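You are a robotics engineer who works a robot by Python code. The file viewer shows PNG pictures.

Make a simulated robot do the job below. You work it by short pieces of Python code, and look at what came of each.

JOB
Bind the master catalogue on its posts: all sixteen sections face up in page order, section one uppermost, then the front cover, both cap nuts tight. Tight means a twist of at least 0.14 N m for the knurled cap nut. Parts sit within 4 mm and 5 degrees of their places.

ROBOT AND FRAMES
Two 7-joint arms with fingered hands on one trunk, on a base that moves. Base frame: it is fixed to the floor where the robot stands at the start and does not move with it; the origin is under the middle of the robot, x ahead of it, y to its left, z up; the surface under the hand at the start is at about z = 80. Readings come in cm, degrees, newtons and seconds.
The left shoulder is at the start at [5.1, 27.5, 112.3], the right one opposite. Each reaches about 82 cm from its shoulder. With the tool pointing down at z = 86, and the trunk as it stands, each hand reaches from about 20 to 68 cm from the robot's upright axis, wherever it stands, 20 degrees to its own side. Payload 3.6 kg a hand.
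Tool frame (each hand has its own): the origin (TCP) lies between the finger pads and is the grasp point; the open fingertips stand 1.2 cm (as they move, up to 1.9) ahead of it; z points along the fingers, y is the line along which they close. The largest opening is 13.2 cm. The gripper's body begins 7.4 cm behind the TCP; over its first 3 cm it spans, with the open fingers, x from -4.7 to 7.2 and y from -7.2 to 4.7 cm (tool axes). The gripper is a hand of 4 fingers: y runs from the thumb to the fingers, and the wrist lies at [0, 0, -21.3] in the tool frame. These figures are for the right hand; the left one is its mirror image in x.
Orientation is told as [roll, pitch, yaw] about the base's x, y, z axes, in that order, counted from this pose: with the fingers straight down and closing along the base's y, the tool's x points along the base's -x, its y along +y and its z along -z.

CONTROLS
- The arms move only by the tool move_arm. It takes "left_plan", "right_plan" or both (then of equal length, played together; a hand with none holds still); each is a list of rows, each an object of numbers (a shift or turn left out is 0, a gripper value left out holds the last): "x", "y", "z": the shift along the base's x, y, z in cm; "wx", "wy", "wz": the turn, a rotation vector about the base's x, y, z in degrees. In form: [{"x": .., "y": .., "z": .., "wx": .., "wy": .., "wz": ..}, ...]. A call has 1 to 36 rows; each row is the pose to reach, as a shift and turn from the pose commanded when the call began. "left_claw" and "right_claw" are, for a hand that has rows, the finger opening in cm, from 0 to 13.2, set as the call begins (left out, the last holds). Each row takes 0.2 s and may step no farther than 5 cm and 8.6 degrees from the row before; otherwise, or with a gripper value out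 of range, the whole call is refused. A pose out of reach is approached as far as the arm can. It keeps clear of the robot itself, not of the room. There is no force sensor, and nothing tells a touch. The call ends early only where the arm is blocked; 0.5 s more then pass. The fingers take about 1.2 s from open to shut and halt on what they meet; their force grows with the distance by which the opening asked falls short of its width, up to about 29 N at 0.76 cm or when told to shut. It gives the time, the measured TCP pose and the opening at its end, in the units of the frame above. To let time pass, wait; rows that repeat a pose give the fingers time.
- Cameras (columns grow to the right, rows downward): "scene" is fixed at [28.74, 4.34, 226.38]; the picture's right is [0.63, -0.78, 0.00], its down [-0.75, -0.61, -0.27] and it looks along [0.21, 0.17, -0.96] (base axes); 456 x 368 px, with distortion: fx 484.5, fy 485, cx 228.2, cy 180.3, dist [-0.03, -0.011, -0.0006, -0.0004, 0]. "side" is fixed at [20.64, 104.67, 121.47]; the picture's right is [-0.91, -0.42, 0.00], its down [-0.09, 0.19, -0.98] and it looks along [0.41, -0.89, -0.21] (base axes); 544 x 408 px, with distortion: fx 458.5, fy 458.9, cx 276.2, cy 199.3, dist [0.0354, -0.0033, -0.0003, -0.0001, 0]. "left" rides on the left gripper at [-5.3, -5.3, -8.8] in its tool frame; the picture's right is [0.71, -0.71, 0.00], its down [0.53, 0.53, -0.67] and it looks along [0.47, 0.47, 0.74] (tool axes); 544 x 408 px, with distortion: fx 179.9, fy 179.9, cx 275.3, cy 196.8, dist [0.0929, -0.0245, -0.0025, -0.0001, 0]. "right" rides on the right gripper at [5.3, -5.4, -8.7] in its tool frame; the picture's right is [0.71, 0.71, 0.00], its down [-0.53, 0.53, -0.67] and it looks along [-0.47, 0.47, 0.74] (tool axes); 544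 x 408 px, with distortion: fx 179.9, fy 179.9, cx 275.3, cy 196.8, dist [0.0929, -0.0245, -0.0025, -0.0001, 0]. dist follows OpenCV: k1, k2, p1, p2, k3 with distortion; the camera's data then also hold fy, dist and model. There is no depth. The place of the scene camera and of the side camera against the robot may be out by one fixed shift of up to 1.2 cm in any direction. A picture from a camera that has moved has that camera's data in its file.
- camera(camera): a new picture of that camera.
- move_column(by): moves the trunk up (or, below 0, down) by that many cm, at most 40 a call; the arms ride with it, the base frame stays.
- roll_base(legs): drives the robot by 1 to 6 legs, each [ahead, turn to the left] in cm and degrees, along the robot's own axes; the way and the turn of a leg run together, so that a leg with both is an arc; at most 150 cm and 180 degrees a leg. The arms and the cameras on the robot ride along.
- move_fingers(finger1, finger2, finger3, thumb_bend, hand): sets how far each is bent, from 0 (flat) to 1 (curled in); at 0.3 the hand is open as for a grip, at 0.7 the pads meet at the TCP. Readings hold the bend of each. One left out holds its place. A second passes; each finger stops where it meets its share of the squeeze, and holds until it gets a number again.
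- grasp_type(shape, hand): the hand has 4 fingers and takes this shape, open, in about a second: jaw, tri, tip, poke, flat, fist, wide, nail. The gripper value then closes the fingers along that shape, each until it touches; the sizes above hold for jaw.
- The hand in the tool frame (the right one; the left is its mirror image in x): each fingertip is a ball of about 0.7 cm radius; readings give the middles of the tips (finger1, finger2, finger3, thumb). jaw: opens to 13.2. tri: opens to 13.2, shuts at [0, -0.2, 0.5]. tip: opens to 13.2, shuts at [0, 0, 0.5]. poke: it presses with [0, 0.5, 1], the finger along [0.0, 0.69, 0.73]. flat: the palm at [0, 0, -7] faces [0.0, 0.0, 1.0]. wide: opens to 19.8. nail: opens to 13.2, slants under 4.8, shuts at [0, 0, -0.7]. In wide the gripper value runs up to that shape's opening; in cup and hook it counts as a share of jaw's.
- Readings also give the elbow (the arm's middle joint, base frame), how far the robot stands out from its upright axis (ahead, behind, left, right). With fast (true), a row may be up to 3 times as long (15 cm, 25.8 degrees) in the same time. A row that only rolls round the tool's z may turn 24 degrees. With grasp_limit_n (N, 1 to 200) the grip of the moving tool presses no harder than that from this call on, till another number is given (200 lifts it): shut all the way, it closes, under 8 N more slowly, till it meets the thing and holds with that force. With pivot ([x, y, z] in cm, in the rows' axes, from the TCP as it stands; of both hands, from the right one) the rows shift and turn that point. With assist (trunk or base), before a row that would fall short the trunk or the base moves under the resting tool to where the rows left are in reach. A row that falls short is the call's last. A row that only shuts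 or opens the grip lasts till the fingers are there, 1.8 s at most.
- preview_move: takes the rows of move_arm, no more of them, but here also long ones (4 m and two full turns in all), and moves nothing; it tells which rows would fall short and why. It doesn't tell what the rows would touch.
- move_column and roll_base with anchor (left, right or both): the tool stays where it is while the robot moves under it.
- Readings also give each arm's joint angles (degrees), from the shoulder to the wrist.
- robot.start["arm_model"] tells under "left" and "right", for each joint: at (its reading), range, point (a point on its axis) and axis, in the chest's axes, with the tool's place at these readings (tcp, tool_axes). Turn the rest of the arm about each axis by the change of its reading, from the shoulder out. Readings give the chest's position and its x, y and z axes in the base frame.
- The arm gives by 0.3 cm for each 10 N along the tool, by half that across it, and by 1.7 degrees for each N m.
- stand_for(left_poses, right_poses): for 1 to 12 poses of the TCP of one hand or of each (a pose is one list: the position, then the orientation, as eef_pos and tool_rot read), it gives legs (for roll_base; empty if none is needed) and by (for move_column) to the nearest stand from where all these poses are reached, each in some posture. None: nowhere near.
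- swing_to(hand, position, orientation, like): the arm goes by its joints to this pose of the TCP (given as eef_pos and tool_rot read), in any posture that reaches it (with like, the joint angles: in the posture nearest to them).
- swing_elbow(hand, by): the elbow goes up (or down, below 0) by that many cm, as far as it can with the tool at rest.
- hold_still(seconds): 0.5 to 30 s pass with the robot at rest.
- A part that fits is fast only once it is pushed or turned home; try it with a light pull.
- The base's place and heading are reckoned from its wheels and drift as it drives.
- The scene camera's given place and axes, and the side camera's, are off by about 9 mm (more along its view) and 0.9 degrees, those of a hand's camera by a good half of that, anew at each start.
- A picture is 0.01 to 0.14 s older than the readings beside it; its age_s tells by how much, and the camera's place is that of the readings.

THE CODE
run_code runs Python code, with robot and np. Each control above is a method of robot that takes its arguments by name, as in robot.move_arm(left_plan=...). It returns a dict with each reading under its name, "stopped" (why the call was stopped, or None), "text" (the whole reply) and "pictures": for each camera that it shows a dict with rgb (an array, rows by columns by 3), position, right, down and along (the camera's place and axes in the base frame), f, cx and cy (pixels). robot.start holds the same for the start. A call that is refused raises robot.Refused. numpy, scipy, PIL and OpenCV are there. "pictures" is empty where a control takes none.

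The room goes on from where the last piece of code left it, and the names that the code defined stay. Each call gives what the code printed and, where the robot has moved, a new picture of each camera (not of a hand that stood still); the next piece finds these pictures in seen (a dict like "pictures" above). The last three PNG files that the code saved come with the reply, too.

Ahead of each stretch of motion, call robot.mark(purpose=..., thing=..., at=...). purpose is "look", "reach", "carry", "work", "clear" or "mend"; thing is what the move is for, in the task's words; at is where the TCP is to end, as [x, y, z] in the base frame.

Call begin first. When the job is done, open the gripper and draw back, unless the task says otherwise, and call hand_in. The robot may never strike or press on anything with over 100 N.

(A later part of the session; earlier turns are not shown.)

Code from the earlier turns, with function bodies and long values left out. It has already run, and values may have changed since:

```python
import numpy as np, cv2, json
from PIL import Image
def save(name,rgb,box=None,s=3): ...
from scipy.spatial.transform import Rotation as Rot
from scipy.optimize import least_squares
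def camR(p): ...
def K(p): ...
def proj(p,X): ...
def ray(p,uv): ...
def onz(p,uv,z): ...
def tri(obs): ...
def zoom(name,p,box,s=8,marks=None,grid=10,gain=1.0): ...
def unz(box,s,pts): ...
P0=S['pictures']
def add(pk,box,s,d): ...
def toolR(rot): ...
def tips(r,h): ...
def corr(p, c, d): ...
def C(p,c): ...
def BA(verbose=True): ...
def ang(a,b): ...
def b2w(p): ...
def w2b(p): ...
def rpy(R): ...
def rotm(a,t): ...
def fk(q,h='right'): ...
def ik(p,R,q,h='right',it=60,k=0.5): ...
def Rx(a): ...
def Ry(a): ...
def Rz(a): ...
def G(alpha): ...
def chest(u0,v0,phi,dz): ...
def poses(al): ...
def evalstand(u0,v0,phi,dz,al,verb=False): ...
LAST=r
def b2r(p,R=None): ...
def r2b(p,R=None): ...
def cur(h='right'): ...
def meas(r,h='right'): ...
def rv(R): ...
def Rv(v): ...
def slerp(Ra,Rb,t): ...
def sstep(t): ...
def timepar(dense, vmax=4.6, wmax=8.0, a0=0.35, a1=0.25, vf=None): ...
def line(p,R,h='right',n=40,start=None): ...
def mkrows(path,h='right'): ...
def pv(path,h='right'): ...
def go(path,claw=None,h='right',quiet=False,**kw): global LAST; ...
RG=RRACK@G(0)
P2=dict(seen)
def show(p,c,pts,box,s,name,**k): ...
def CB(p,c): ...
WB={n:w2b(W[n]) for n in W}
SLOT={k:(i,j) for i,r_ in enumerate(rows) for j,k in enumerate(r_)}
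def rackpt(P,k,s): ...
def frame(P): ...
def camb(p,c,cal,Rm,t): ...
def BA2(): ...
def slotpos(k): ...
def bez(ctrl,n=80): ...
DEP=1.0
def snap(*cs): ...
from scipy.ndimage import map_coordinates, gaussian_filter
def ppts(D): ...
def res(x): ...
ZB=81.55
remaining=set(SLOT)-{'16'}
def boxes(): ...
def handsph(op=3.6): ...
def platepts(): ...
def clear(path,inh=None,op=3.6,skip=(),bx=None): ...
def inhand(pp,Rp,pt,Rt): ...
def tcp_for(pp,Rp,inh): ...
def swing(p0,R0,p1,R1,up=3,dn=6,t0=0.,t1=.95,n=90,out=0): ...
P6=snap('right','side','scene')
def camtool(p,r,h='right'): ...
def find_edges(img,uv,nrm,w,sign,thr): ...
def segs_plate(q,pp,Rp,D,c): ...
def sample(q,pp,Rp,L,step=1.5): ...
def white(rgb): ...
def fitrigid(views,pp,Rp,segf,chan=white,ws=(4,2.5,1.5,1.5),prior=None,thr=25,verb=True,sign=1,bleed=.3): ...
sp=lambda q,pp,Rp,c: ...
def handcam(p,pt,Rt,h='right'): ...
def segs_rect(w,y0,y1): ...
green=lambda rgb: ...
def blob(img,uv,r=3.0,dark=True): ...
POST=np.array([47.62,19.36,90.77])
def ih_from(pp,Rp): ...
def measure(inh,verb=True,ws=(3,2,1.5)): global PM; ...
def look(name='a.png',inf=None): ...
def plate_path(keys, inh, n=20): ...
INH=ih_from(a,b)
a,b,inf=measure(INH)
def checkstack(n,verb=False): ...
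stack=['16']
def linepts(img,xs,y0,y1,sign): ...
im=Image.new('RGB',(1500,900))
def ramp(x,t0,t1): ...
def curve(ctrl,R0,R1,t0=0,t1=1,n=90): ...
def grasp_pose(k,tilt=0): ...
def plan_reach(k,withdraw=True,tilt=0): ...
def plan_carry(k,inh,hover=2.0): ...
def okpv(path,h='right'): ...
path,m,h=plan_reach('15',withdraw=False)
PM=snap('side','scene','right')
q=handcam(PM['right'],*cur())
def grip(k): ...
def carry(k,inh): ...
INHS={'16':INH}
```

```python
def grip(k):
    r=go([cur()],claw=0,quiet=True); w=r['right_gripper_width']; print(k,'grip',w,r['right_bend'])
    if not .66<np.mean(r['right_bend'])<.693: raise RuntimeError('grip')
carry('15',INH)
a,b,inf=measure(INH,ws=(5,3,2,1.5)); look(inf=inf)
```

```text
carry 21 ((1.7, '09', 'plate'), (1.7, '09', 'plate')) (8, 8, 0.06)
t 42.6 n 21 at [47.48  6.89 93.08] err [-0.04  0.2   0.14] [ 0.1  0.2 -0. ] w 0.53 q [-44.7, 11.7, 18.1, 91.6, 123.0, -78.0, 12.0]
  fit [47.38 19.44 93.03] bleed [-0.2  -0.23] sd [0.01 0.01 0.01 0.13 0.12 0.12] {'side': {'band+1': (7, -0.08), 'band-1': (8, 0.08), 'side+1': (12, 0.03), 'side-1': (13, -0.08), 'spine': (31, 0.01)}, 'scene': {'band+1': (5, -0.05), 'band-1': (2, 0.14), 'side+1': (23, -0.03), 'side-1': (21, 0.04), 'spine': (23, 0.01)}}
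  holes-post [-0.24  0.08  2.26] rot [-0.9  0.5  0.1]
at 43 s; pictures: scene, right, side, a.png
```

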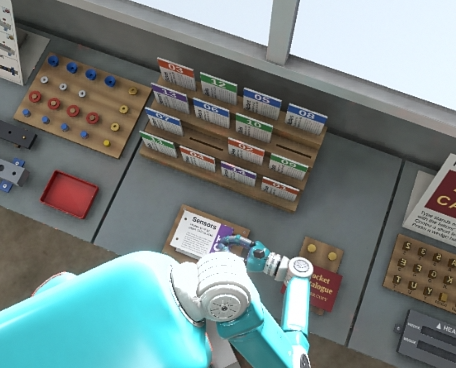

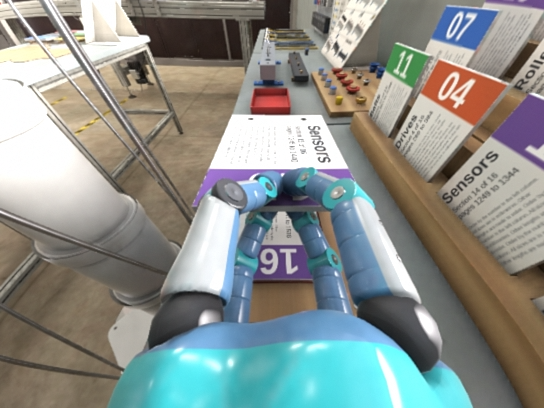

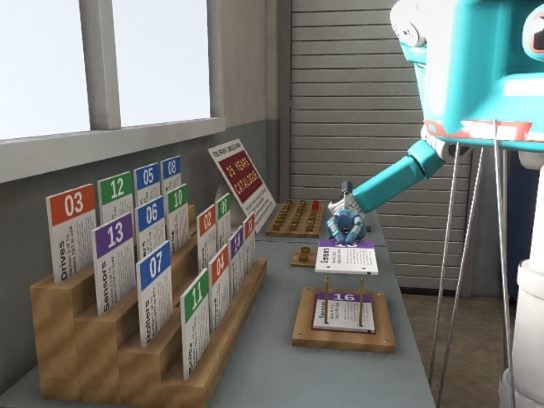

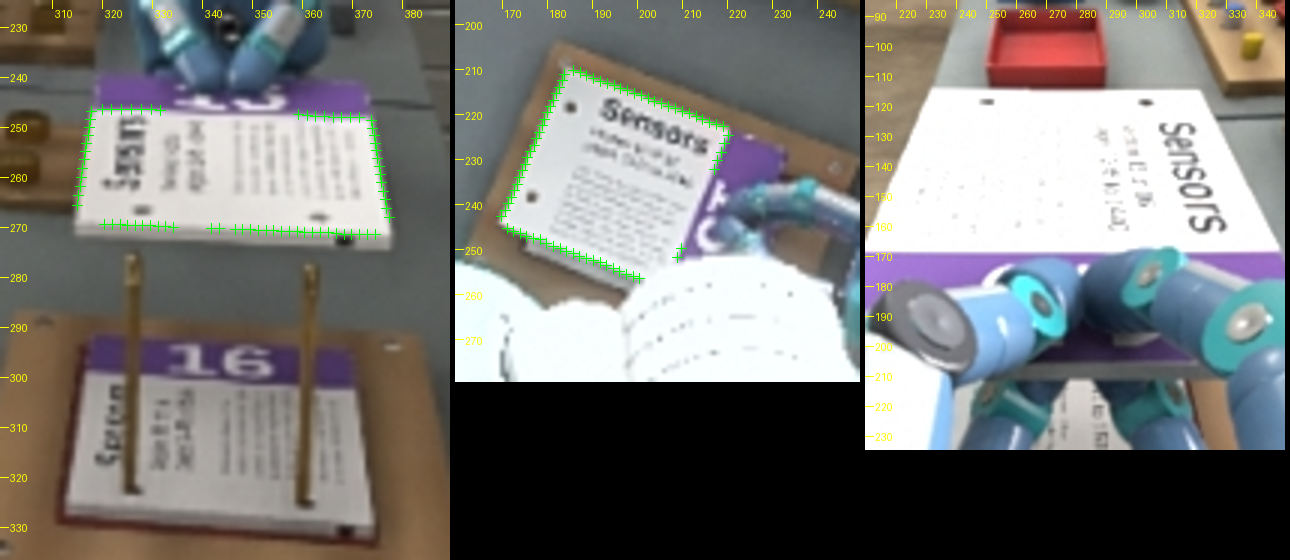

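```python
def find_edges(img,uv,nrm,w,sign,thr,first=None):
    ts=np.arange(-w-1,w+1.01,.25); tg=np.c_[-nrm[:,1],nrm[:,0]]; pr=0
    for o in(-.7,0,.7):
        Q=uv[:,None]+nrm[:,None]*ts[None,:,None]+tg[:,None]*o; pr=pr+map_coordinates(img,[Q[...,1],Q[...,0]],order=1,mode='nearest')/3
    g=-sign*(pr[:,4:]-pr[:,:-4]); tm=ts[2:-2]; off=np.zeros(len(uv)); ok=np.zeros(len(uv),bool)
    for i in range(len(uv)):
        j=g[i].argmax(); m=g[i,j]; f=first is not None and first[i]
        if f:
            c=[k for k in range(1,len(tm)-1) if g[i,k]>=g[i,k-1] and g[i,k]>g[i,k+1] and g[i,k]>max(.35*m,thr*.8)]
            if not c: continue
            j=c[0]; m=g[i,j]
        if m<thr*(.8 if f else 1) or abs(tm[j])>w: continue
        a=j
        while a>0 and .4*m<g[i,a-1] and (not f or g[i,a-1]<=g[i,a]): a-=1
        b=j
        while b<len(tm)-1 and g[i,b+1]>.4*m and (not f or g[i,b+1]<=g[i,b]): b+=1
        wt=g[i,a:b+1]-.4*m; off[i]=(wt*tm[a:b+1]).sum()/wt.sum(); ok[i]=True
    return off,ok
def segs_plate(q,pp,Rp,D,c):
    w=D['W']/2;ys=D['e'];yf=ys-D['L'];yb=yf+D['bw'];t=D['t']; cp=Rp.T@(q['position']-pp); L=[]
    L.append(((-w+.5,ys,0),(w-.5,ys,0),(0,1,0),'spine1' if c=='side' else 'spine'))
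    for sg in(1,-1):
        z=-t if cp[0]*sg>w else 0; L.append(((sg*w,ys-.5,z),(sg*w,yb+.5,z),(sg,0,0),'side%+d'%sg))
        L.append(((sg*2.6,yb,0),(sg*(w-.4),yb,0),(0,-1,0),'band%+d'%sg))
    return L
def fitrigid(views,pp,Rp,segf,chan=white,ws=(4,2.5,1.5,1.5),prior=None,thr=25,verb=True,sign=1,bleed=.3):
    ims={c:chan(v[1]) for c,v in views.items()}; cs=list(views); bl=np.zeros(len(cs)); pp0,Rp0=pp,Rp
    for w in ws:
        ob=[]
        for c in cs:
            q=views[c][0]; X,N,lab=sample(q,pp,Rp,segf(q,pp,Rp,c)); uv=proj(q,pp+X@Rp.T)
            off,ok=find_edges(ims[c],uv,N,w*(.6 if c=='scene' and w>2.5 else 1),sign,thr,lab=='spine1'); ob.append((q,X[ok],N[ok],(uv+N*off[:,None])[ok],lab[ok]))
        def res(x,split=False):
            R=Rv(x[3:6])@Rp; r=[((proj(q,pp+x[:3]+X@R.T)-u)*N).sum(1)+x[6+i] if len(X) else np.zeros(0) for i,(q,X,N,u,lab) in enumerate(ob)]
            if split: return r
            pr=np.r_[pp+x[:3]-pp0,rv(R@Rp0.T)]/(np.array([2,2,2,10,10,10.]) if prior is None else prior)
            return np.concatenate([a/.2 for a in r]+[x[6:]/bleed,pr])
        s=least_squares(res,np.r_[np.zeros(6),bl],loss='soft_l1' if w>2 else 'cauchy',f_scale=1.5); rs=res(s.x,True)
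        pp=pp+s.x[:3];Rp=Rv(s.x[3:6])@Rp;bl=s.x[6:]
    info={c:{str(nm):(int((abs(r[o[4]==nm])<.6).sum()),round(float(np.median(r[o[4]==nm])),2)) for nm in np.unique(o[4])} for c,r,o in zip(cs,rs,ob)}
    sd=np.sqrt(np.diag(np.linalg.pinv(s.jac.T@s.jac)))[:6]
    if verb: print('  fit',pp.round(2),'bleed',bl.round(2),'sd',sd.round(2),info)
    return pp,Rp,dict(info=info,sd=sd,ob=dict(zip(cs,ob)),bl=bl)
def handfit(inh,pic,verb=False):
    pt,Rt=cur(); return fitrigid({'right':(handcam(pic,pt,Rt),pic['rgb'])},pt+Rt@inh[0],Rt@inh[1],sp,ws=(7,4,2,1.5),verb=verb)
HOFF=np.array([0.,0,.3])
def measure(inh,verb=False,ws=(3,2,1.5),new=True):
    global PM
    if new: PM=snap('side','scene','right')
    ah,bh,infh=handfit(inh,PM['right'])
    V={c:(CB(PM[c],c),PM[c]['rgb']) for c in('side','scene')}
    a,b,inf=fitrigid(V,ah+HOFF,bh,sp,verb=verb,ws=ws)
    n={c:sum(v[0] for v in inf['info'][c].values()) for c in V}
    inf['dh']=a-ah; inf['dr']=rv(b@bh.T); inf['n']=n; inf['ah']=(ah,bh)
    print('  holes-post',(a-POST).round(2),'rot',rv(b).round(1),'| fixed-hand',inf['dh'].round(2),inf['dr'].round(1),n,inf['bl'].round(2)); return a,b,inf
a,b,inf=measure(INH,verb=True,new=False); look(inf=inf)
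V={c:(CB(P6[c],c),P6[c]['rgb']) for c in('side','scene')}
x=fitrigid(V,np.array([47.44,19.46,94.26]),np.eye(3),sp); print(rv(x[1]))
```

```text
fit [47.39 19.49 92.64] bleed [ 0.05 -0.13] sd [0.01 0.01 0.01 0.12 0.11 0.11] {'side': {'band+1': (7, -0.1), 'band-1': (8, 0.08), 'side+1': (13, 0.12), 'side-1': (14, -0.1), 'spine1': (38, 0.0)}, 'scene': {'band+1': (5, -0.12), 'band-1': (2, 0.02), 'side+1': (23, -0.07), 'side-1': (20, 0.25), 'spine': (22, -0.01)}}
  holes-post [-0.23  0.13  1.87] rot [-3.   0.6 -0. ] | fixed-hand [-0.03  0.14  0.26] [0.4 0.2 0.2] {'side': 80, 'scene': 72} [ 0.05 -0.13]
  fit [47.44 19.46 94.25] bleed [ 0.06 -0.07] sd [0.01 0.01 0.01 0.12 0.11 0.1 ] {'side': {'band+1': (7, 0.02), 'band-1': (8, -0.04), 'side+1': (11, 0.08), 'side-1': (11, -0.05), 'spine1': (38, -0.02)}, 'scene': {'band+1': (5, -0.03), 'band-1': (3, 0.04), 'side+1': (24, -0.05), 'side-1': (22, 0.03), 'spine': (23, -0.01)}}
[0.601 0.131 1.112]
at 43 s; pictures: a.png
```

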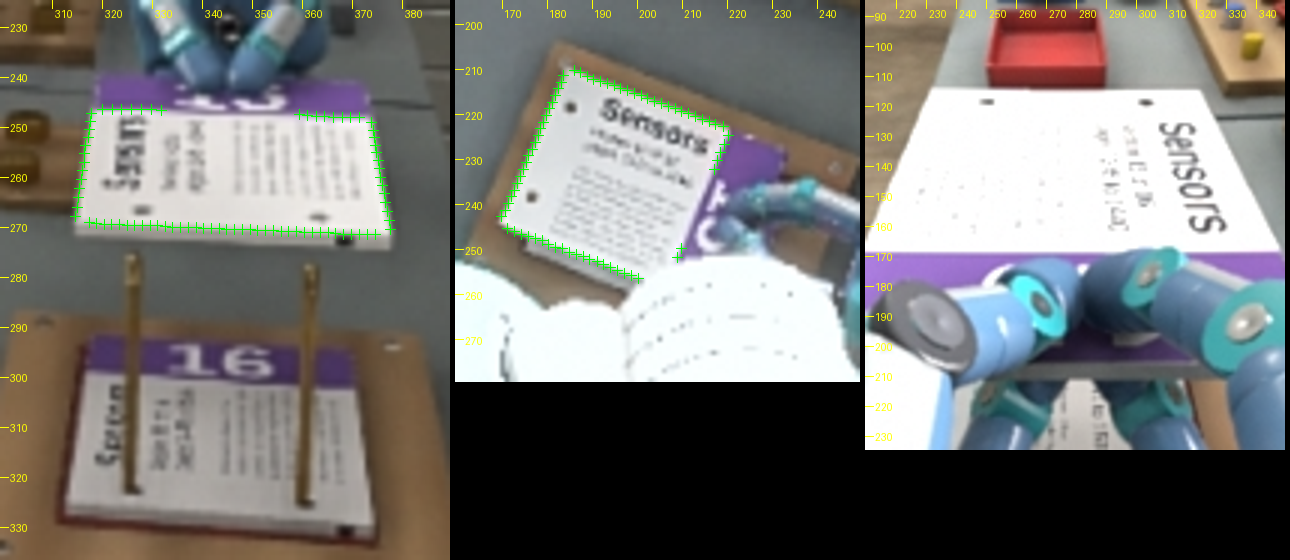

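```python
AIM=np.array([47.63,19.36,0])
def pitch_for(z,base):
    zs=ZB+.5*len(stack); return max(base,np.degrees(np.arcsin(np.clip((zs+3.15-z+.35)/12.5,0,1))))
def key(z,base=2.5): return (AIM+[0,0,z],Rx(-pitch_for(z,base)))
def thread(a,b):
    global INH
    INH=ih_from(a,b); zs=ZB+.5*len(stack); z1=max(POST[2]-.7,zs+1.05)
    path=timepar(plate_path([key(POST[2]+.95),key(POST[2]+.3),key(z1)],INH),vmax=.65,a0=.6,a1=.6)
    r=go(path,quiet=True); a,b,inf=measure(INH)
    dz=a[2]-z1; dp=rv(b)[0]+pitch_for(z1,2.5); print('  thread dz %.2f dpitch %.1f'%(dz,dp))
    if abs(dz)>.35 or abs(dp)>1.8 or np.linalg.norm(a[:2]-AIM[:2])>.3: look(inf=inf); raise RuntimeError('thread')
    return a,b
def lower(a,b):
    global INH
    INH=ih_from(a,b); zs=ZB+.5*len(stack); z2=max(83.9,zs+1.3)
    if z2<a[2]-.3:
        r=go(timepar(plate_path([(AIM+[.02,0,z2],key(z2,8)[1])],INH),vmax=1.7,a0=.4,a1=.35),quiet=True)
        a,b,inf=measure(INH)
        if abs(a[2]-z2)>.5: look(inf=inf); raise RuntimeError('lower')
    print('  release at',cur()[0].round(2),clear([cur()],None,op=2.2))
a,b=thread(a,b); INHS['15']=INH; lower(a,b); look()
```

```text
holes-post [ 0.1  -0.05 -0.75] rot [-2.8 -0.  -0.1] | fixed-hand [0.08 0.22 0.12] [-0.1  0.2  0. ] {'side': 78, 'scene': 70} [ 0.04 -0.12]
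  thread dz -0.05 dpitch -0.3
  holes-post [-0.01 -0.12 -6.76] rot [-7.7 -0.  -0.1] | fixed-hand [ 0.02 -0.02  0.3 ] [ 0.3  0.2 -0. ] {'side': 88, 'scene': 61} [ 0.03 -0.02]
  release at [47.72  6.69 85.3 ] [(0.3, 'jig', 'hand')]
at 45 s; pictures: scene, right, side, a.png
```

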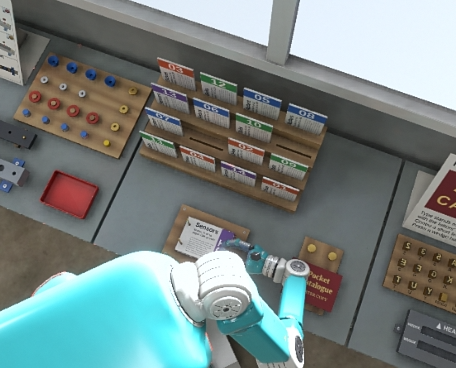

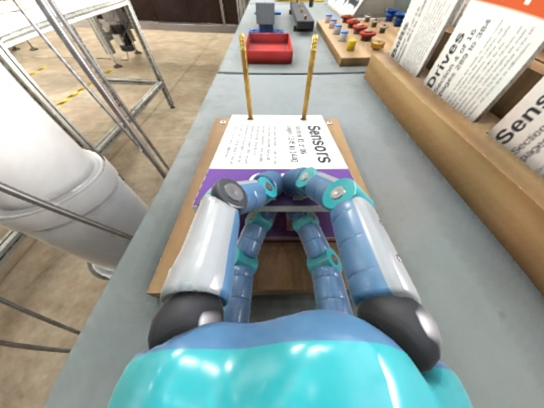

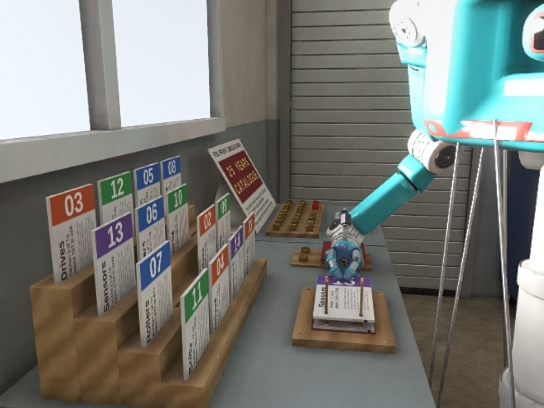

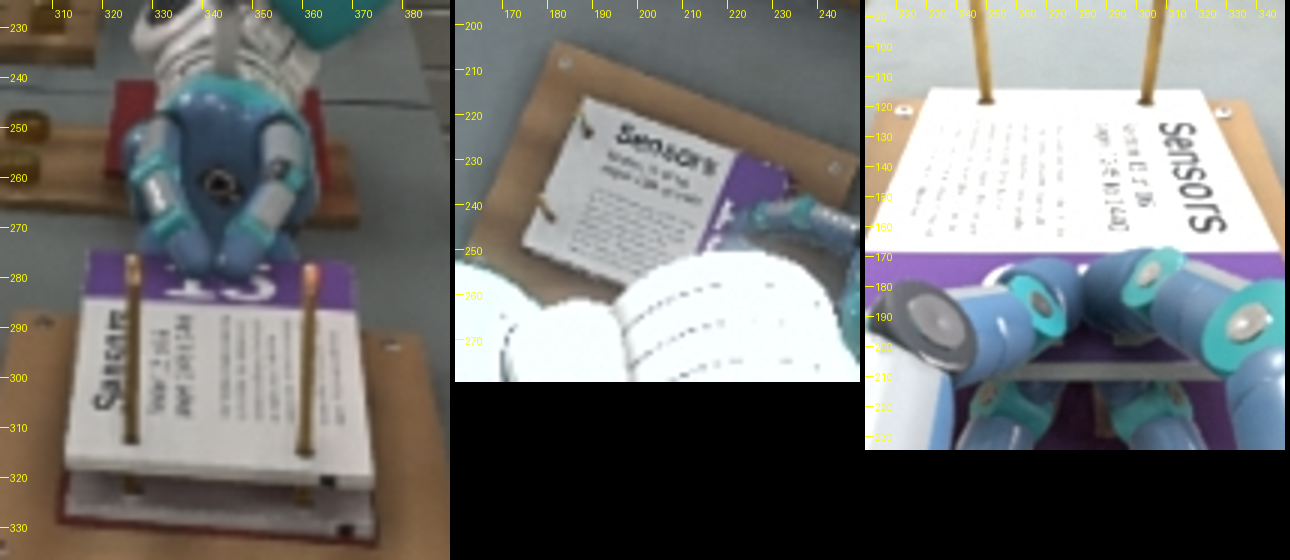

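```python
def checkstack(verb=False):
    global PM
    PM=snap('side','scene','right'); n=len(stack); e=np.array([47.65,19.36,ZB+.5*n])
    V={c:(CB(PM[c],c),PM[c]['rgb']) for c in('side','scene')}
    a,b,inf=fitrigid(V,e,np.eye(3),sp,verb=verb,ws=(2.5,2,1.5)); nn={c:sum(v[0] for v in inf['info'][c].values()) for c in V}
    print('  stack',n,'top',(a-e).round(2),rv(b).round(1),nn)
    if abs(a[2]-e[2])>.3 or np.abs(rv(b)).max()>2.5 or nn['side']<50: look(inf=inf); raise RuntimeError('stack')
def release(k):
    p0,R0=cur()
    robot.mark(purpose="clear",thing="section %d"%int(k),at=list(b2r(p0+[0,-3.5,.9]).round(1)))
    go([(p0,R0)]+timepar(line(p0+[0,-3.5,.9],R0),vmax=1.8,a0=.5,a1=.7),claw=2.1,quiet=True)
    stack.append(k); checkstack()
def reach(k,tilt=0):
    path,m,h=plan_reach(k,withdraw=False,tilt=tilt); print(k,'reach',len(path),m,h); okpv(path)
    if m[0]<.6: raise RuntimeError('reach clearance')
    robot.mark(purpose="reach",thing="section %d"%int(k),at=list(b2r(path[-1][0]).round(1)))
    return go(path,claw=3.6)
def meaninh():
    L=list(INHS.values())[-5:]; return np.mean([l[0] for l in L],0),Rot.from_matrix([l[1] for l in L]).mean().as_matrix()
def place(k,ih=None):
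    ih=ih or meaninh(); grip(k); carry(k,ih); a,b,inf=measure(ih)
    if inf['n']['side']<55 or inf['n']['scene']<40 or np.abs(inf['dh']-[0,.1,.25]).max()>.35 or np.abs(inf['dr']).max()>1.5: look(inf=inf); raise RuntimeError('fit')
    a,b=thread(a,b); INHS[k]=INH; lower(a,b); release(k)
release('15'); reach('14'); place('14'); look()
```

```text
stack 2 top [-0.07 -0.07  0.  ] [-0.2 -0.1  0.2] {'side': 79, 'scene': 62}
14 reach 19 (1.7, '02', 'hand') 8
t 52.9 n 19 at [68.63 10.99 94.56] err [-0.05  0.17  0.11] [0.1 0.3 0. ] w 3.69 q [-1.4, 62.1, -16.2, 108.6, 58.0, -83.8, 25.4]
14 grip 0.86 [0.69, 0.69, 0.69, 0.67]
  carry 20 ((1.4, 'step0', 'plate'), (1.4, 'step0', 'plate')) (5, 4, 0.06)
t 59.1 n 20 at [47.5   6.79 93.09] err [-0.13  0.16  0.13] [0.2 0.2 0.1] w 0.96 q [-44.6, 12.1, 18.0, 91.1, 123.7, -78.2, 11.3]
  holes-post [-0.56 -0.21  2.22] rot [-1.7  0.9  1.6] | fixed-hand [-0.06  0.03  0.37] [0.4 0.  0.1] {'side': 78, 'scene': 63} [ 0.05 -0.11]
  holes-post [-0.77  0.03 -0.86] rot [-2.8 -0.  -0.3] | fixed-hand [ 0.12 -0.2   0.3 ] [-0.6 -0.8 -1.2] {'side': 46, 'scene': 41} [ 0.08 -0.14]
  thread dz -0.16 dpitch -0.3
Traceback (most recent call last):
  File "code35", line 25, in <module>
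    release('15'); reach('14'); place('14'); look()
                                ~~~~~^^^^^^
  File "code35", line 24, in place
    a,b=thread(a,b); INHS[k]=INH; lower(a,b); release(k)
        ~~~~~~^^^^^
  File "code34", line 12, in thread
    if abs(dz)>.35 or abs(dp)>1.8 or np.linalg.norm(a[:2]-AIM[:2])>.3: look(inf=inf); raise RuntimeError('thread')
                                                                                      ^^^^^^^^^^^^^^^^^^^^^^^^^^^^
RuntimeError: thread
at 61 s; pictures: scene, right, side, a.png
```

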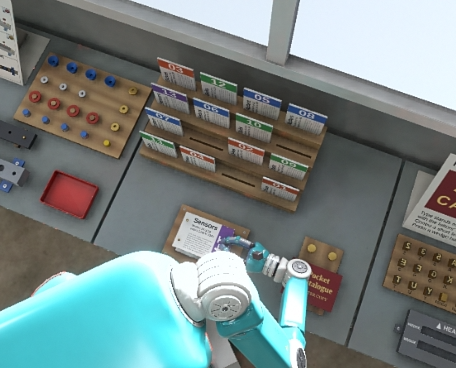

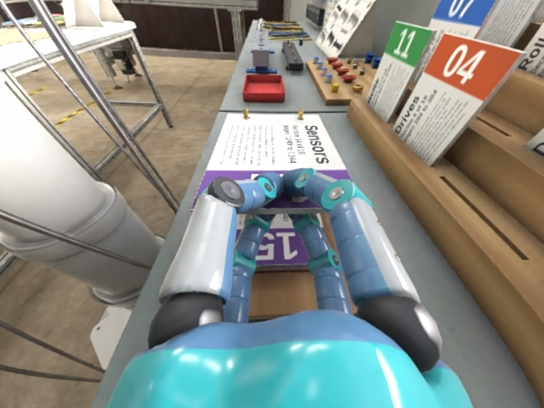

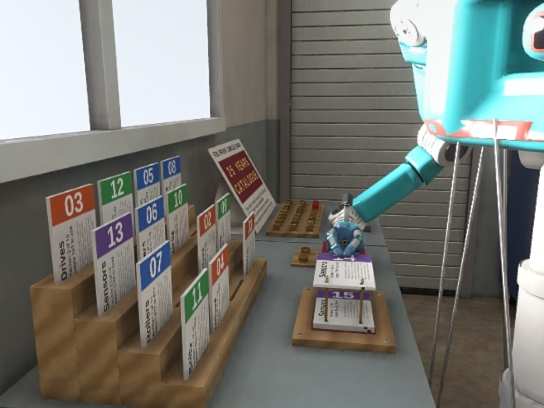

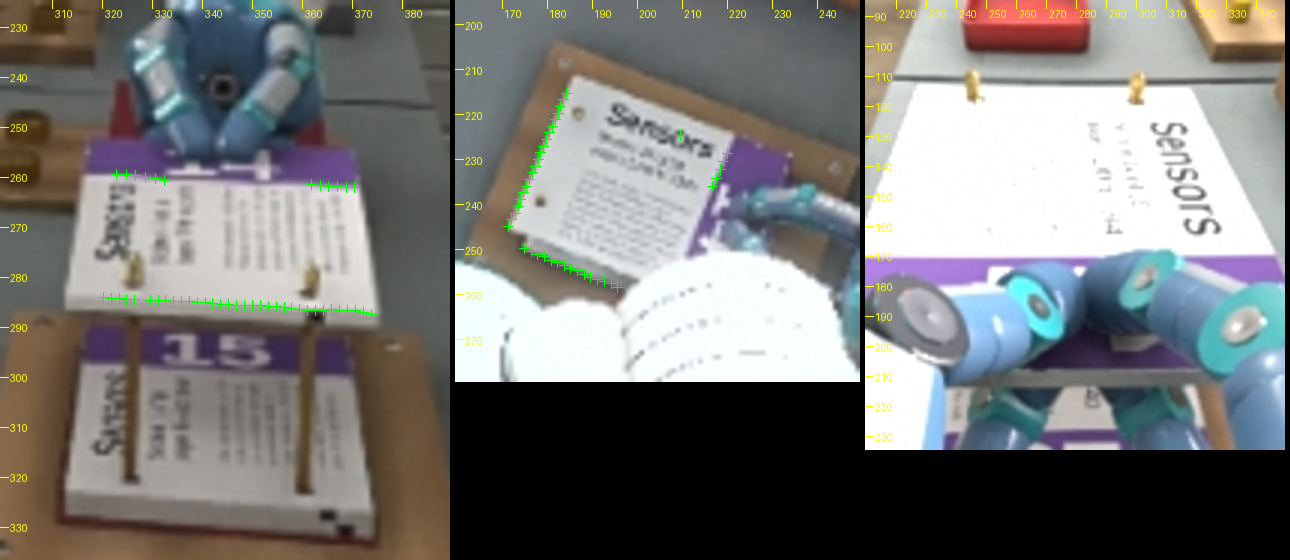

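```python
pt,Rt=cur(); print(pt,meas(LAST)[0],LAST['right_fingertips'])
pp,Rp=pt+Rt@INH[0],Rt@INH[1]; print(pp-POST,rv(Rp))
V={c:(CB(PM[c],c),PM[c]['rgb']) for c in('side','scene')}
a,b,inf=fitrigid(V,pp,Rp,sp,ws=(3,2,1.5)); print(a-POST,rv(b))
ah,bh,infh=handfit(INH,PM['right'],True); print(ah-POST,rv(bh))
zoom('a.png',PM['right'],(190,95,365,225),6,marks=infh['ob']['right'][3])
```

```text
[47.863  6.828 90.211] [47.785  7.016 90.34 ] [[0.79, 0.01, 0.48], [-0.06, 0.83, 0.42], [-0.91, 0.01, 0.36], [0.04, -0.78, 0.32]]
[ 0.01  0.   -0.7 ] [-2.5 -0.   0. ]
  fit [47.68 19.38 89.9 ] bleed [ 0.03 -0.11] sd [0.01 0.01 0.01 0.13 0.12 0.11] {'side': {'band+1': (7, -0.01), 'band-1': (7, 0.07), 'side+1': (14, 0.13), 'side-1': (15, -0.1), 'spine1': (36, -0.01)}, 'scene': {'band+1': (5, -0.05), 'band-1': (1, -0.02), 'side+1': (23, -0.07), 'side-1': (19, 0.25), 'spine': (22, -0.01)}}
[ 0.062  0.021 -0.866] [-2.928  0.011 -0.039]
  fit [46.73 19.59 89.61] bleed [-0.01] sd [0.01 0.08 0.06 0.17 0.12 0.15] {'right': {'band+1': (10, -0.01), 'band-1': (17, -0.03), 'side+1': (3, 0.0), 'side-1': (21, 0.03), 'spine': (36, -0.0)}}
[-0.892  0.229 -1.16 ] [-2.14   0.814  0.918]
at 61 s; pictures: a.png
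```

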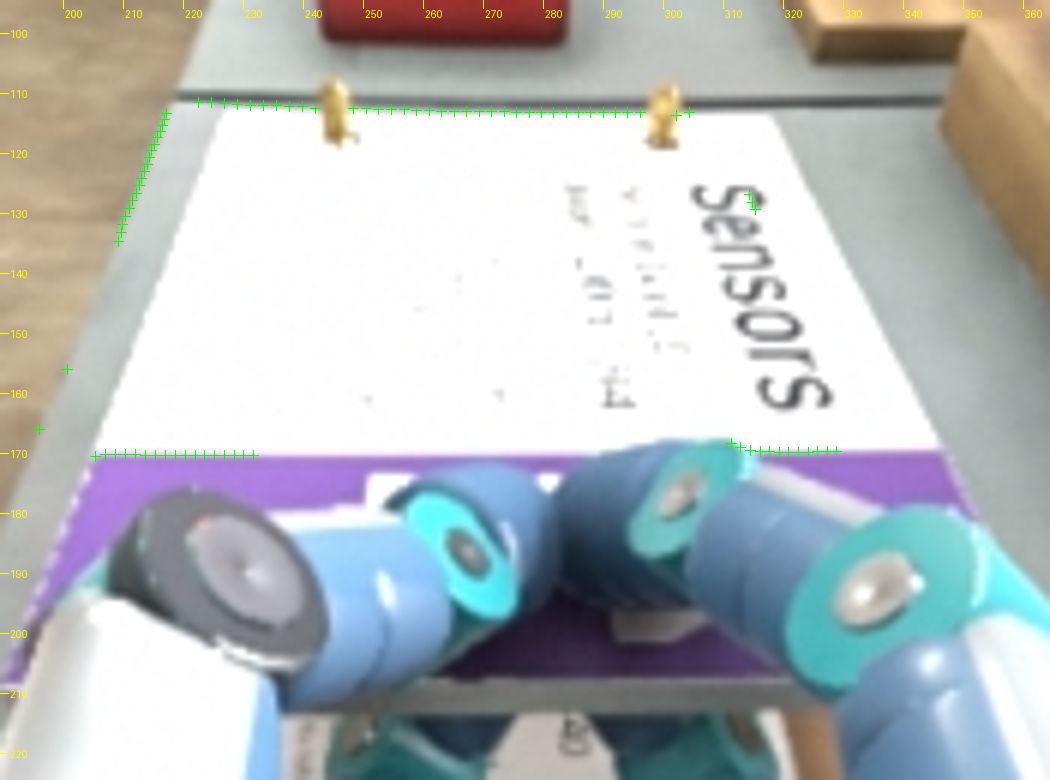

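```python
def score(inf): return sum(v[0] for c in inf['info'] for v in inf['info'][c].values())
def measure(inh,verb=False,ws=(2.5,2,1.5),new=True):
    global PM
    if new: PM=snap('side','scene','right')
    pt,Rt=cur(); pp,Rp=pt+Rt@inh[0],Rt@inh[1]
    V={c:(CB(PM[c],c),PM[c]['rgb']) for c in('side','scene')}; best=None
    for d in ([0,0,0],[.45,0,0],[-.45,0,0],[0,0,.45],[0,0,-.45],[.45,0,.45],[-.45,0,.45],[.45,0,-.45],[-.45,0,-.45],[0,0,.9],[0,0,-.9],[.9,0,0],[-.9,0,0]):
        f=fitrigid(V,pp+d,Rx(np.degrees(d[2]/12.5))@Rp,sp,verb=False,ws=ws)
        if best is None or score(f[2])>score(best[2])+2: best=f
        if d==[-.45,0,-.45] and score(best[2])>125: break
    a,b,inf=best
    ah,bh,infh=fitrigid({'right':(handcam(PM['right'],pt,Rt),PM['right']['rgb'])},a-[0,.1,.25],b,sp,ws=(3,2,1.5),verb=False)
    n={c:sum(v[0] for v in inf['info'][c].values()) for c in V}; n['hand']=score(infh)
    inf['dh']=a-ah; inf['dr']=rv(b@bh.T); inf['n']=n; inf['ah']=(ah,bh)
    print('  holes-post',(a-POST).round(2),'rot',rv(b).round(1),'| fixed-hand',inf['dh'].round(2),inf['dr'].round(1),list(n.values())); return a,b,inf
a,b,inf=measure(INH,new=False)
INHS['14']=INH; lower(a,b); release('14'); reach('13'); place('13'); look()
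```

```text
holes-post [ 0.06  0.02 -0.87] rot [-2.9  0.  -0. ] | fixed-hand [-0.04 -0.04  0.26] [0.1 0.1 0.2] [79, 70, 146]
  holes-post [ 0.03  0.   -6.83] rot [-10.1  -0.1  -0. ] | fixed-hand [-0.09  0.11  0.28] [ 0.1 -0.2  0.4] [90, 59, 146]
  release at [47.84  6.94 85.73] [(0.4, 'stack', 'hand')]
  stack 3 top [ 0.08 -0.14  0.02] [ 0.1 -0.1  0.2] {'side': 80, 'scene': 61}
13 reach 20 (1.7, '03', 'hand') 8
t 68.8 n 20 at [ 80.26  36.16 103.03] err [0.05 0.21 0.14] [-0.2  0.2 -0.1] w 3.74 q [54.7, 40.1, -38.4, 54.4, 60.1, -91.4, 16.7]
13 grip 0.94 [0.7, 0.69, 0.69, 0.67]
  carry 22 ((1.6, '06', 'plate'), (1.6, '06', 'plate')) (8, 8, 0.06)
t 75.8 n 22 at [47.71  6.68 93.13] err [ 0.   -0.02  0.19] [ 0.1  0.  -0.1] w 0.92 q [-45.5, 14.3, 15.4, 91.5, 126.4, -75.3, 9.5]
  holes-post [-0.04 -0.13  1.96] rot [-2.2  1.2  0.5] | fixed-hand [ 0.03 -0.01  0.25] [ 0.5 -0.  -0.1] [79, 73, 152]
  holes-post [-0.05  0.11 -0.63] rot [-2.8  0.1  0. ] | fixed-hand [-0.01  0.25  0.22] [-0.   0.1 -0.1] [81, 66, 153]
  thread dz 0.07 dpitch -0.3
  holes-post [ 0.12 -0.03 -6.4 ] rot [-10.1   0.    0.2] | fixed-hand [0.06 0.05 0.3 ] [-0.  -0.1  0.2] [90, 62, 146]
  release at [47.73  6.85 86.17] [(0.3, 'stack', 'hand')]
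  stack 4 top [ 0.08 -0.09  0.01] [-0.1 -0.2 -0.1] {'side': 79, 'scene': 63}
at 81 s; pictures: scene, right, side, a.png
```

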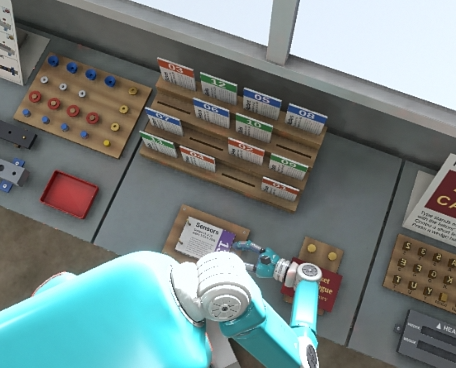

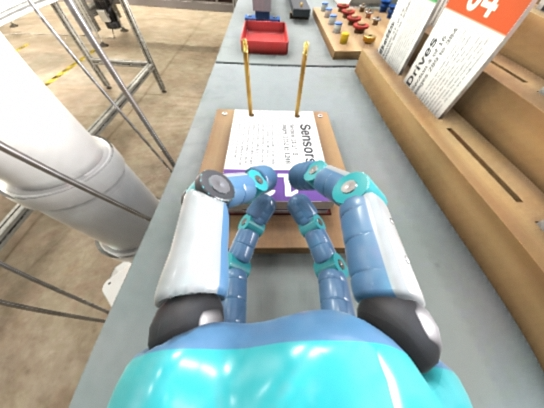

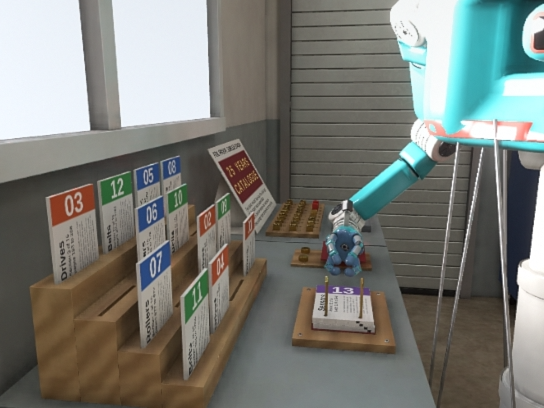

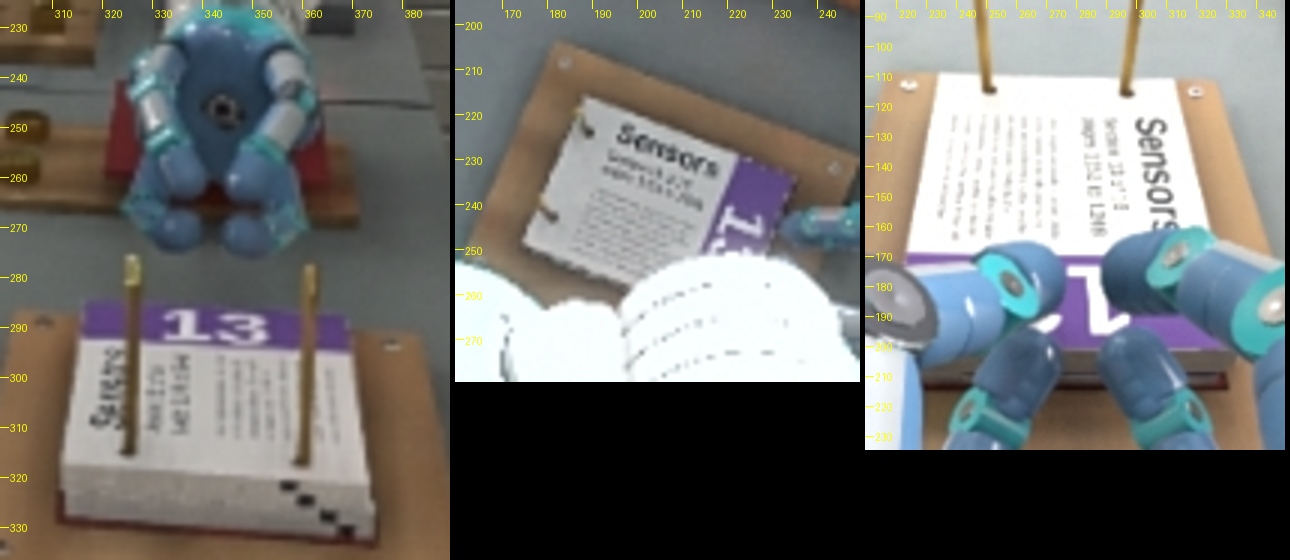

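```python
def grip(k):
    r=go([cur()],claw=0,quiet=True); w=r['right_gripper_width']; print('  grip',w,r['right_bend'])
    if not .66<np.mean(r['right_bend'])<.696: raise RuntimeError('grip')
reach('12'); PM=snap('side','scene'); 
im=Image.new('RGB',(1300,750));im.paste(zoom(None,PM['side'],(50,30,210,215),4),(0,0));im.paste(zoom(None,PM['scene'],(170,10,300,140),5),(645,0));im.save('a.png')
```

```text
12 reach 20 (1.8, '12', 'hand') 8
t 85.3 n 20 at [ 85.95  23.42 107.44] err [-0.03  0.03  0.33] [-0.1  0.4  0.1] w 3.73 q [46.9, 57.4, -32.2, 63.5, 67.4, -94.9, 7.8]
at 85 s; pictures: scene, right, side, a.png
```

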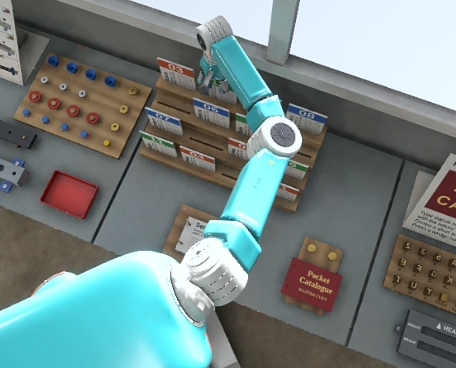

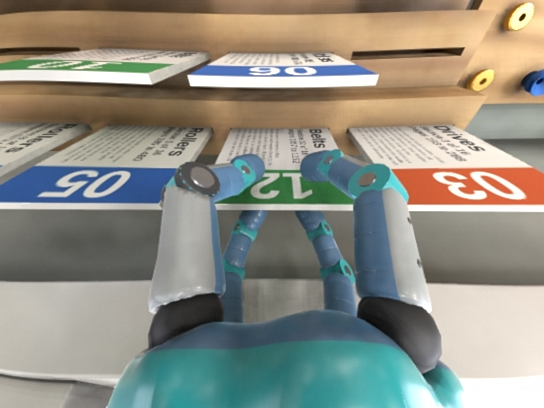

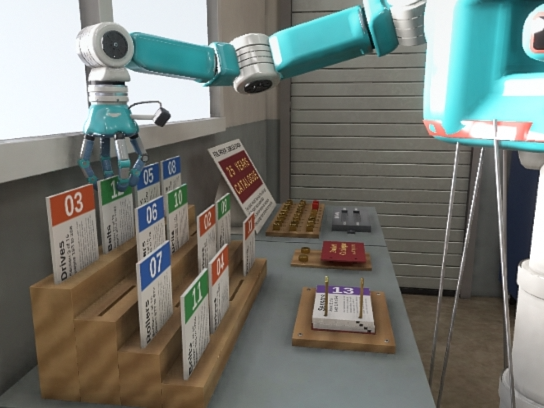

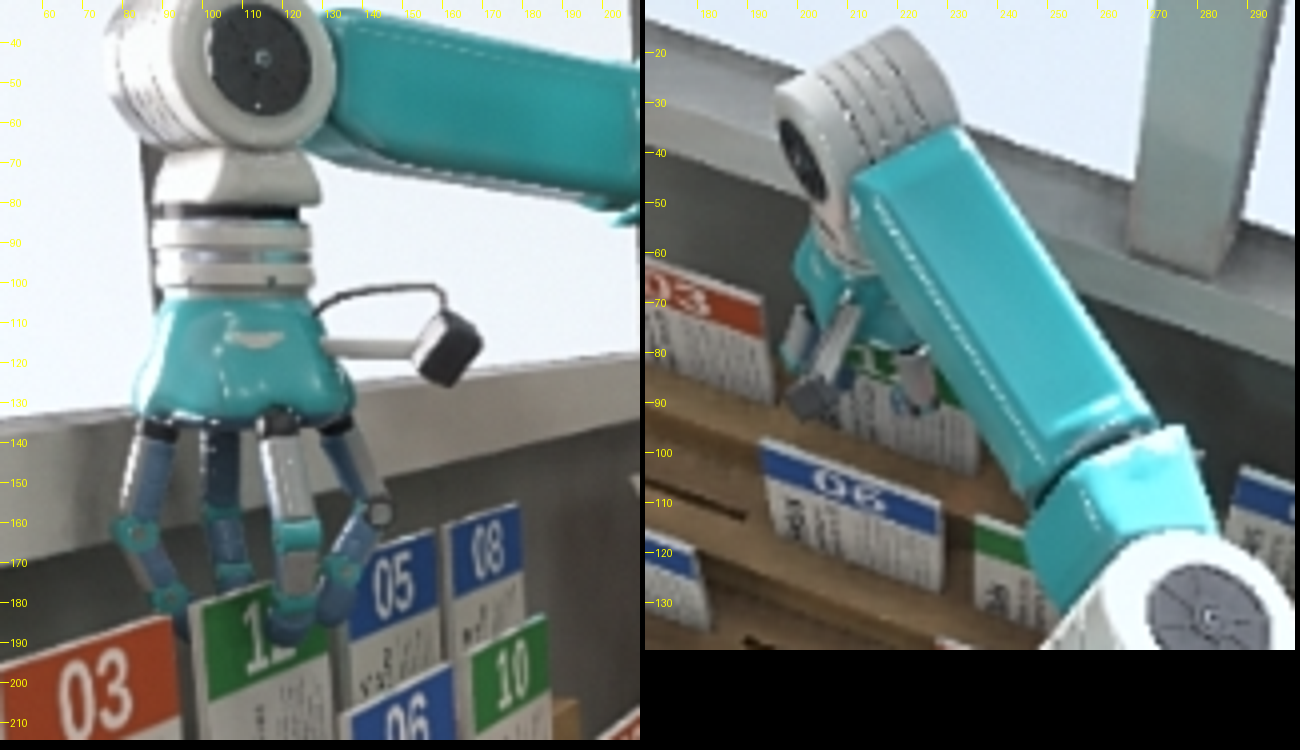

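```python
place('12')
for k in ('11','10'):
    reach(k); place(k)
look()
```

```text
grip 0.93 [0.69, 0.7, 0.7, 0.67]
  carry 22 ((1.6, '05', 'plate'), (1.0, 'wall', 'hand')) (8, 8, 0.06)
t 92.5 n 22 at [47.62  6.94 93.17] err [-0.07  0.21  0.2 ] [ 0.2 -0.2  0.1] w 0.9 q [-45.1, 12.2, 17.5, 91.9, 124.1, -76.8, 10.5]
  holes-post [0.03 0.17 2.1 ] rot [-2.6  0.4  0.1] | fixed-hand [0.01 0.16 0.34] [ 0.2 -0.4 -0. ] [80, 74, 151]
  holes-post [-0.08 -0.03 -0.75] rot [-2.6  0.6  0.2] | fixed-hand [-0.08  0.38  0.14] [-0.1  0.3  0.3] [80, 64, 152]
  thread dz -0.05 dpitch -0.1
  holes-post [ 0.11 -0.05 -5.78] rot [-9.7 -0.3 -0.1] | fixed-hand [0.02 0.06 0.37] [ 0.1 -0.1  0.1] [88, 61, 146]
  release at [47.71  6.72 86.64] [(0.3, 'stack', 'hand')]
  stack 5 top [-0.   -0.08  0.01] [ 0.  -0.1 -0.1] {'side': 73, 'scene': 62}
11 reach 20 (1.7, '07', 'hand') 8
t 102.0 n 20 at [68.72 36.01 94.55] err [0.03 0.05 0.1 ] [-0.1  0.4  0.3] w 3.64 q [39.5, 36.8, -40.0, 77.5, 52.8, -89.8, 34.3]
  grip 0.61 [0.7, 0.69, 0.69, 0.68]
  carry 20 ((1.4, 'step0', 'plate'), (1.4, 'step0', 'plate')) (5, 4, 0.06)
t 108.1 n 20 at [47.67  6.93 93.04] err [-0.01  0.23  0.1 ] [0.3 0.  0.2] w 0.66 q [-44.7, 11.8, 18.0, 91.1, 123.7, -77.5, 10.4]
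  holes-post [0.28 0.12 1.98] rot [-2.1  0.2 -0.7] | fixed-hand [-0.02 -0.04  0.34] [0.5 0.1 0.1] [79, 75, 150]
  holes-post [ 0.07 -0.02 -0.76] rot [-2.8  0.1 -0.2] | fixed-hand [ 0.05 -0.01  0.24] [ 0.2  0.2 -0.1] [77, 68, 148]
  thread dz -0.06 dpitch -0.3
  holes-post [ 0.14 -0.04 -5.37] rot [-10.   -0.5   0.1] | fixed-hand [ 0.19 -0.    0.24] [ 0.1 -0.4 -0.1] [89, 59, 144]
  release at [47.55  6.75 87.31] [(0.5, 'stack', 'hand')]
  stack 6 top [ 0.11 -0.13  0.02] [-0.  -0.2 -0. ] {'side': 69, 'scene': 61}
10 reach 20 (1.7, '05', 'hand') 8
t 117.6 n 20 at [ 80.06  10.98 102.95] err [-0.15  0.15  0.06] [-0.1  0.2  0.2] w 3.53 q [15.4, 70.2, -16.9, 89.6, 71.6, -88.7, 11.4]
  grip 0.77 [0.69, 0.69, 0.69, 0.67]
  carry 21 ((1.7, '02', 'plate'), (1.7, '02', 'plate')) (8, 8, 0.06)
t 125.3 n 21 at [47.5   6.79 92.99] err [-0.18  0.12  0.03] [-0.1 -0.1  0.2] w 0.77 q [-43.5, 8.7, 21.7, 91.4, 119.6, -80.5, 12.3]
  holes-post [-0.11 -0.07  1.82] rot [-3.   0.2 -0. ] | fixed-hand [-0.03  0.12  0.11] [-0.  -0.   0.2] [80, 67, 151]
  holes-post [ 0.16  0.03 -0.45] rot [-2.4 -0.3 -0.5] | fixed-hand [0.12 0.03 0.44] [ 0.2 -0.3 -0.2] [80, 68, 144]
  thread dz 0.25 dpitch 0.1
  holes-post [ 0.04 -0.09 -4.85] rot [-9.7  0.3 -0.1] | fixed-hand [0.05 0.08 0.3 ] [ 0.  -0.   0.1] [90, 62, 147]
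  release at [47.78  6.82 87.58] [(0.2, 'stack', 'hand')]
  stack 7 top [ 0.05 -0.11  0.  ] [-0.2 -0.2  0.3] {'side': 72, 'scene': 63}
at 130 s; pictures: scene, right, side, a.png
```

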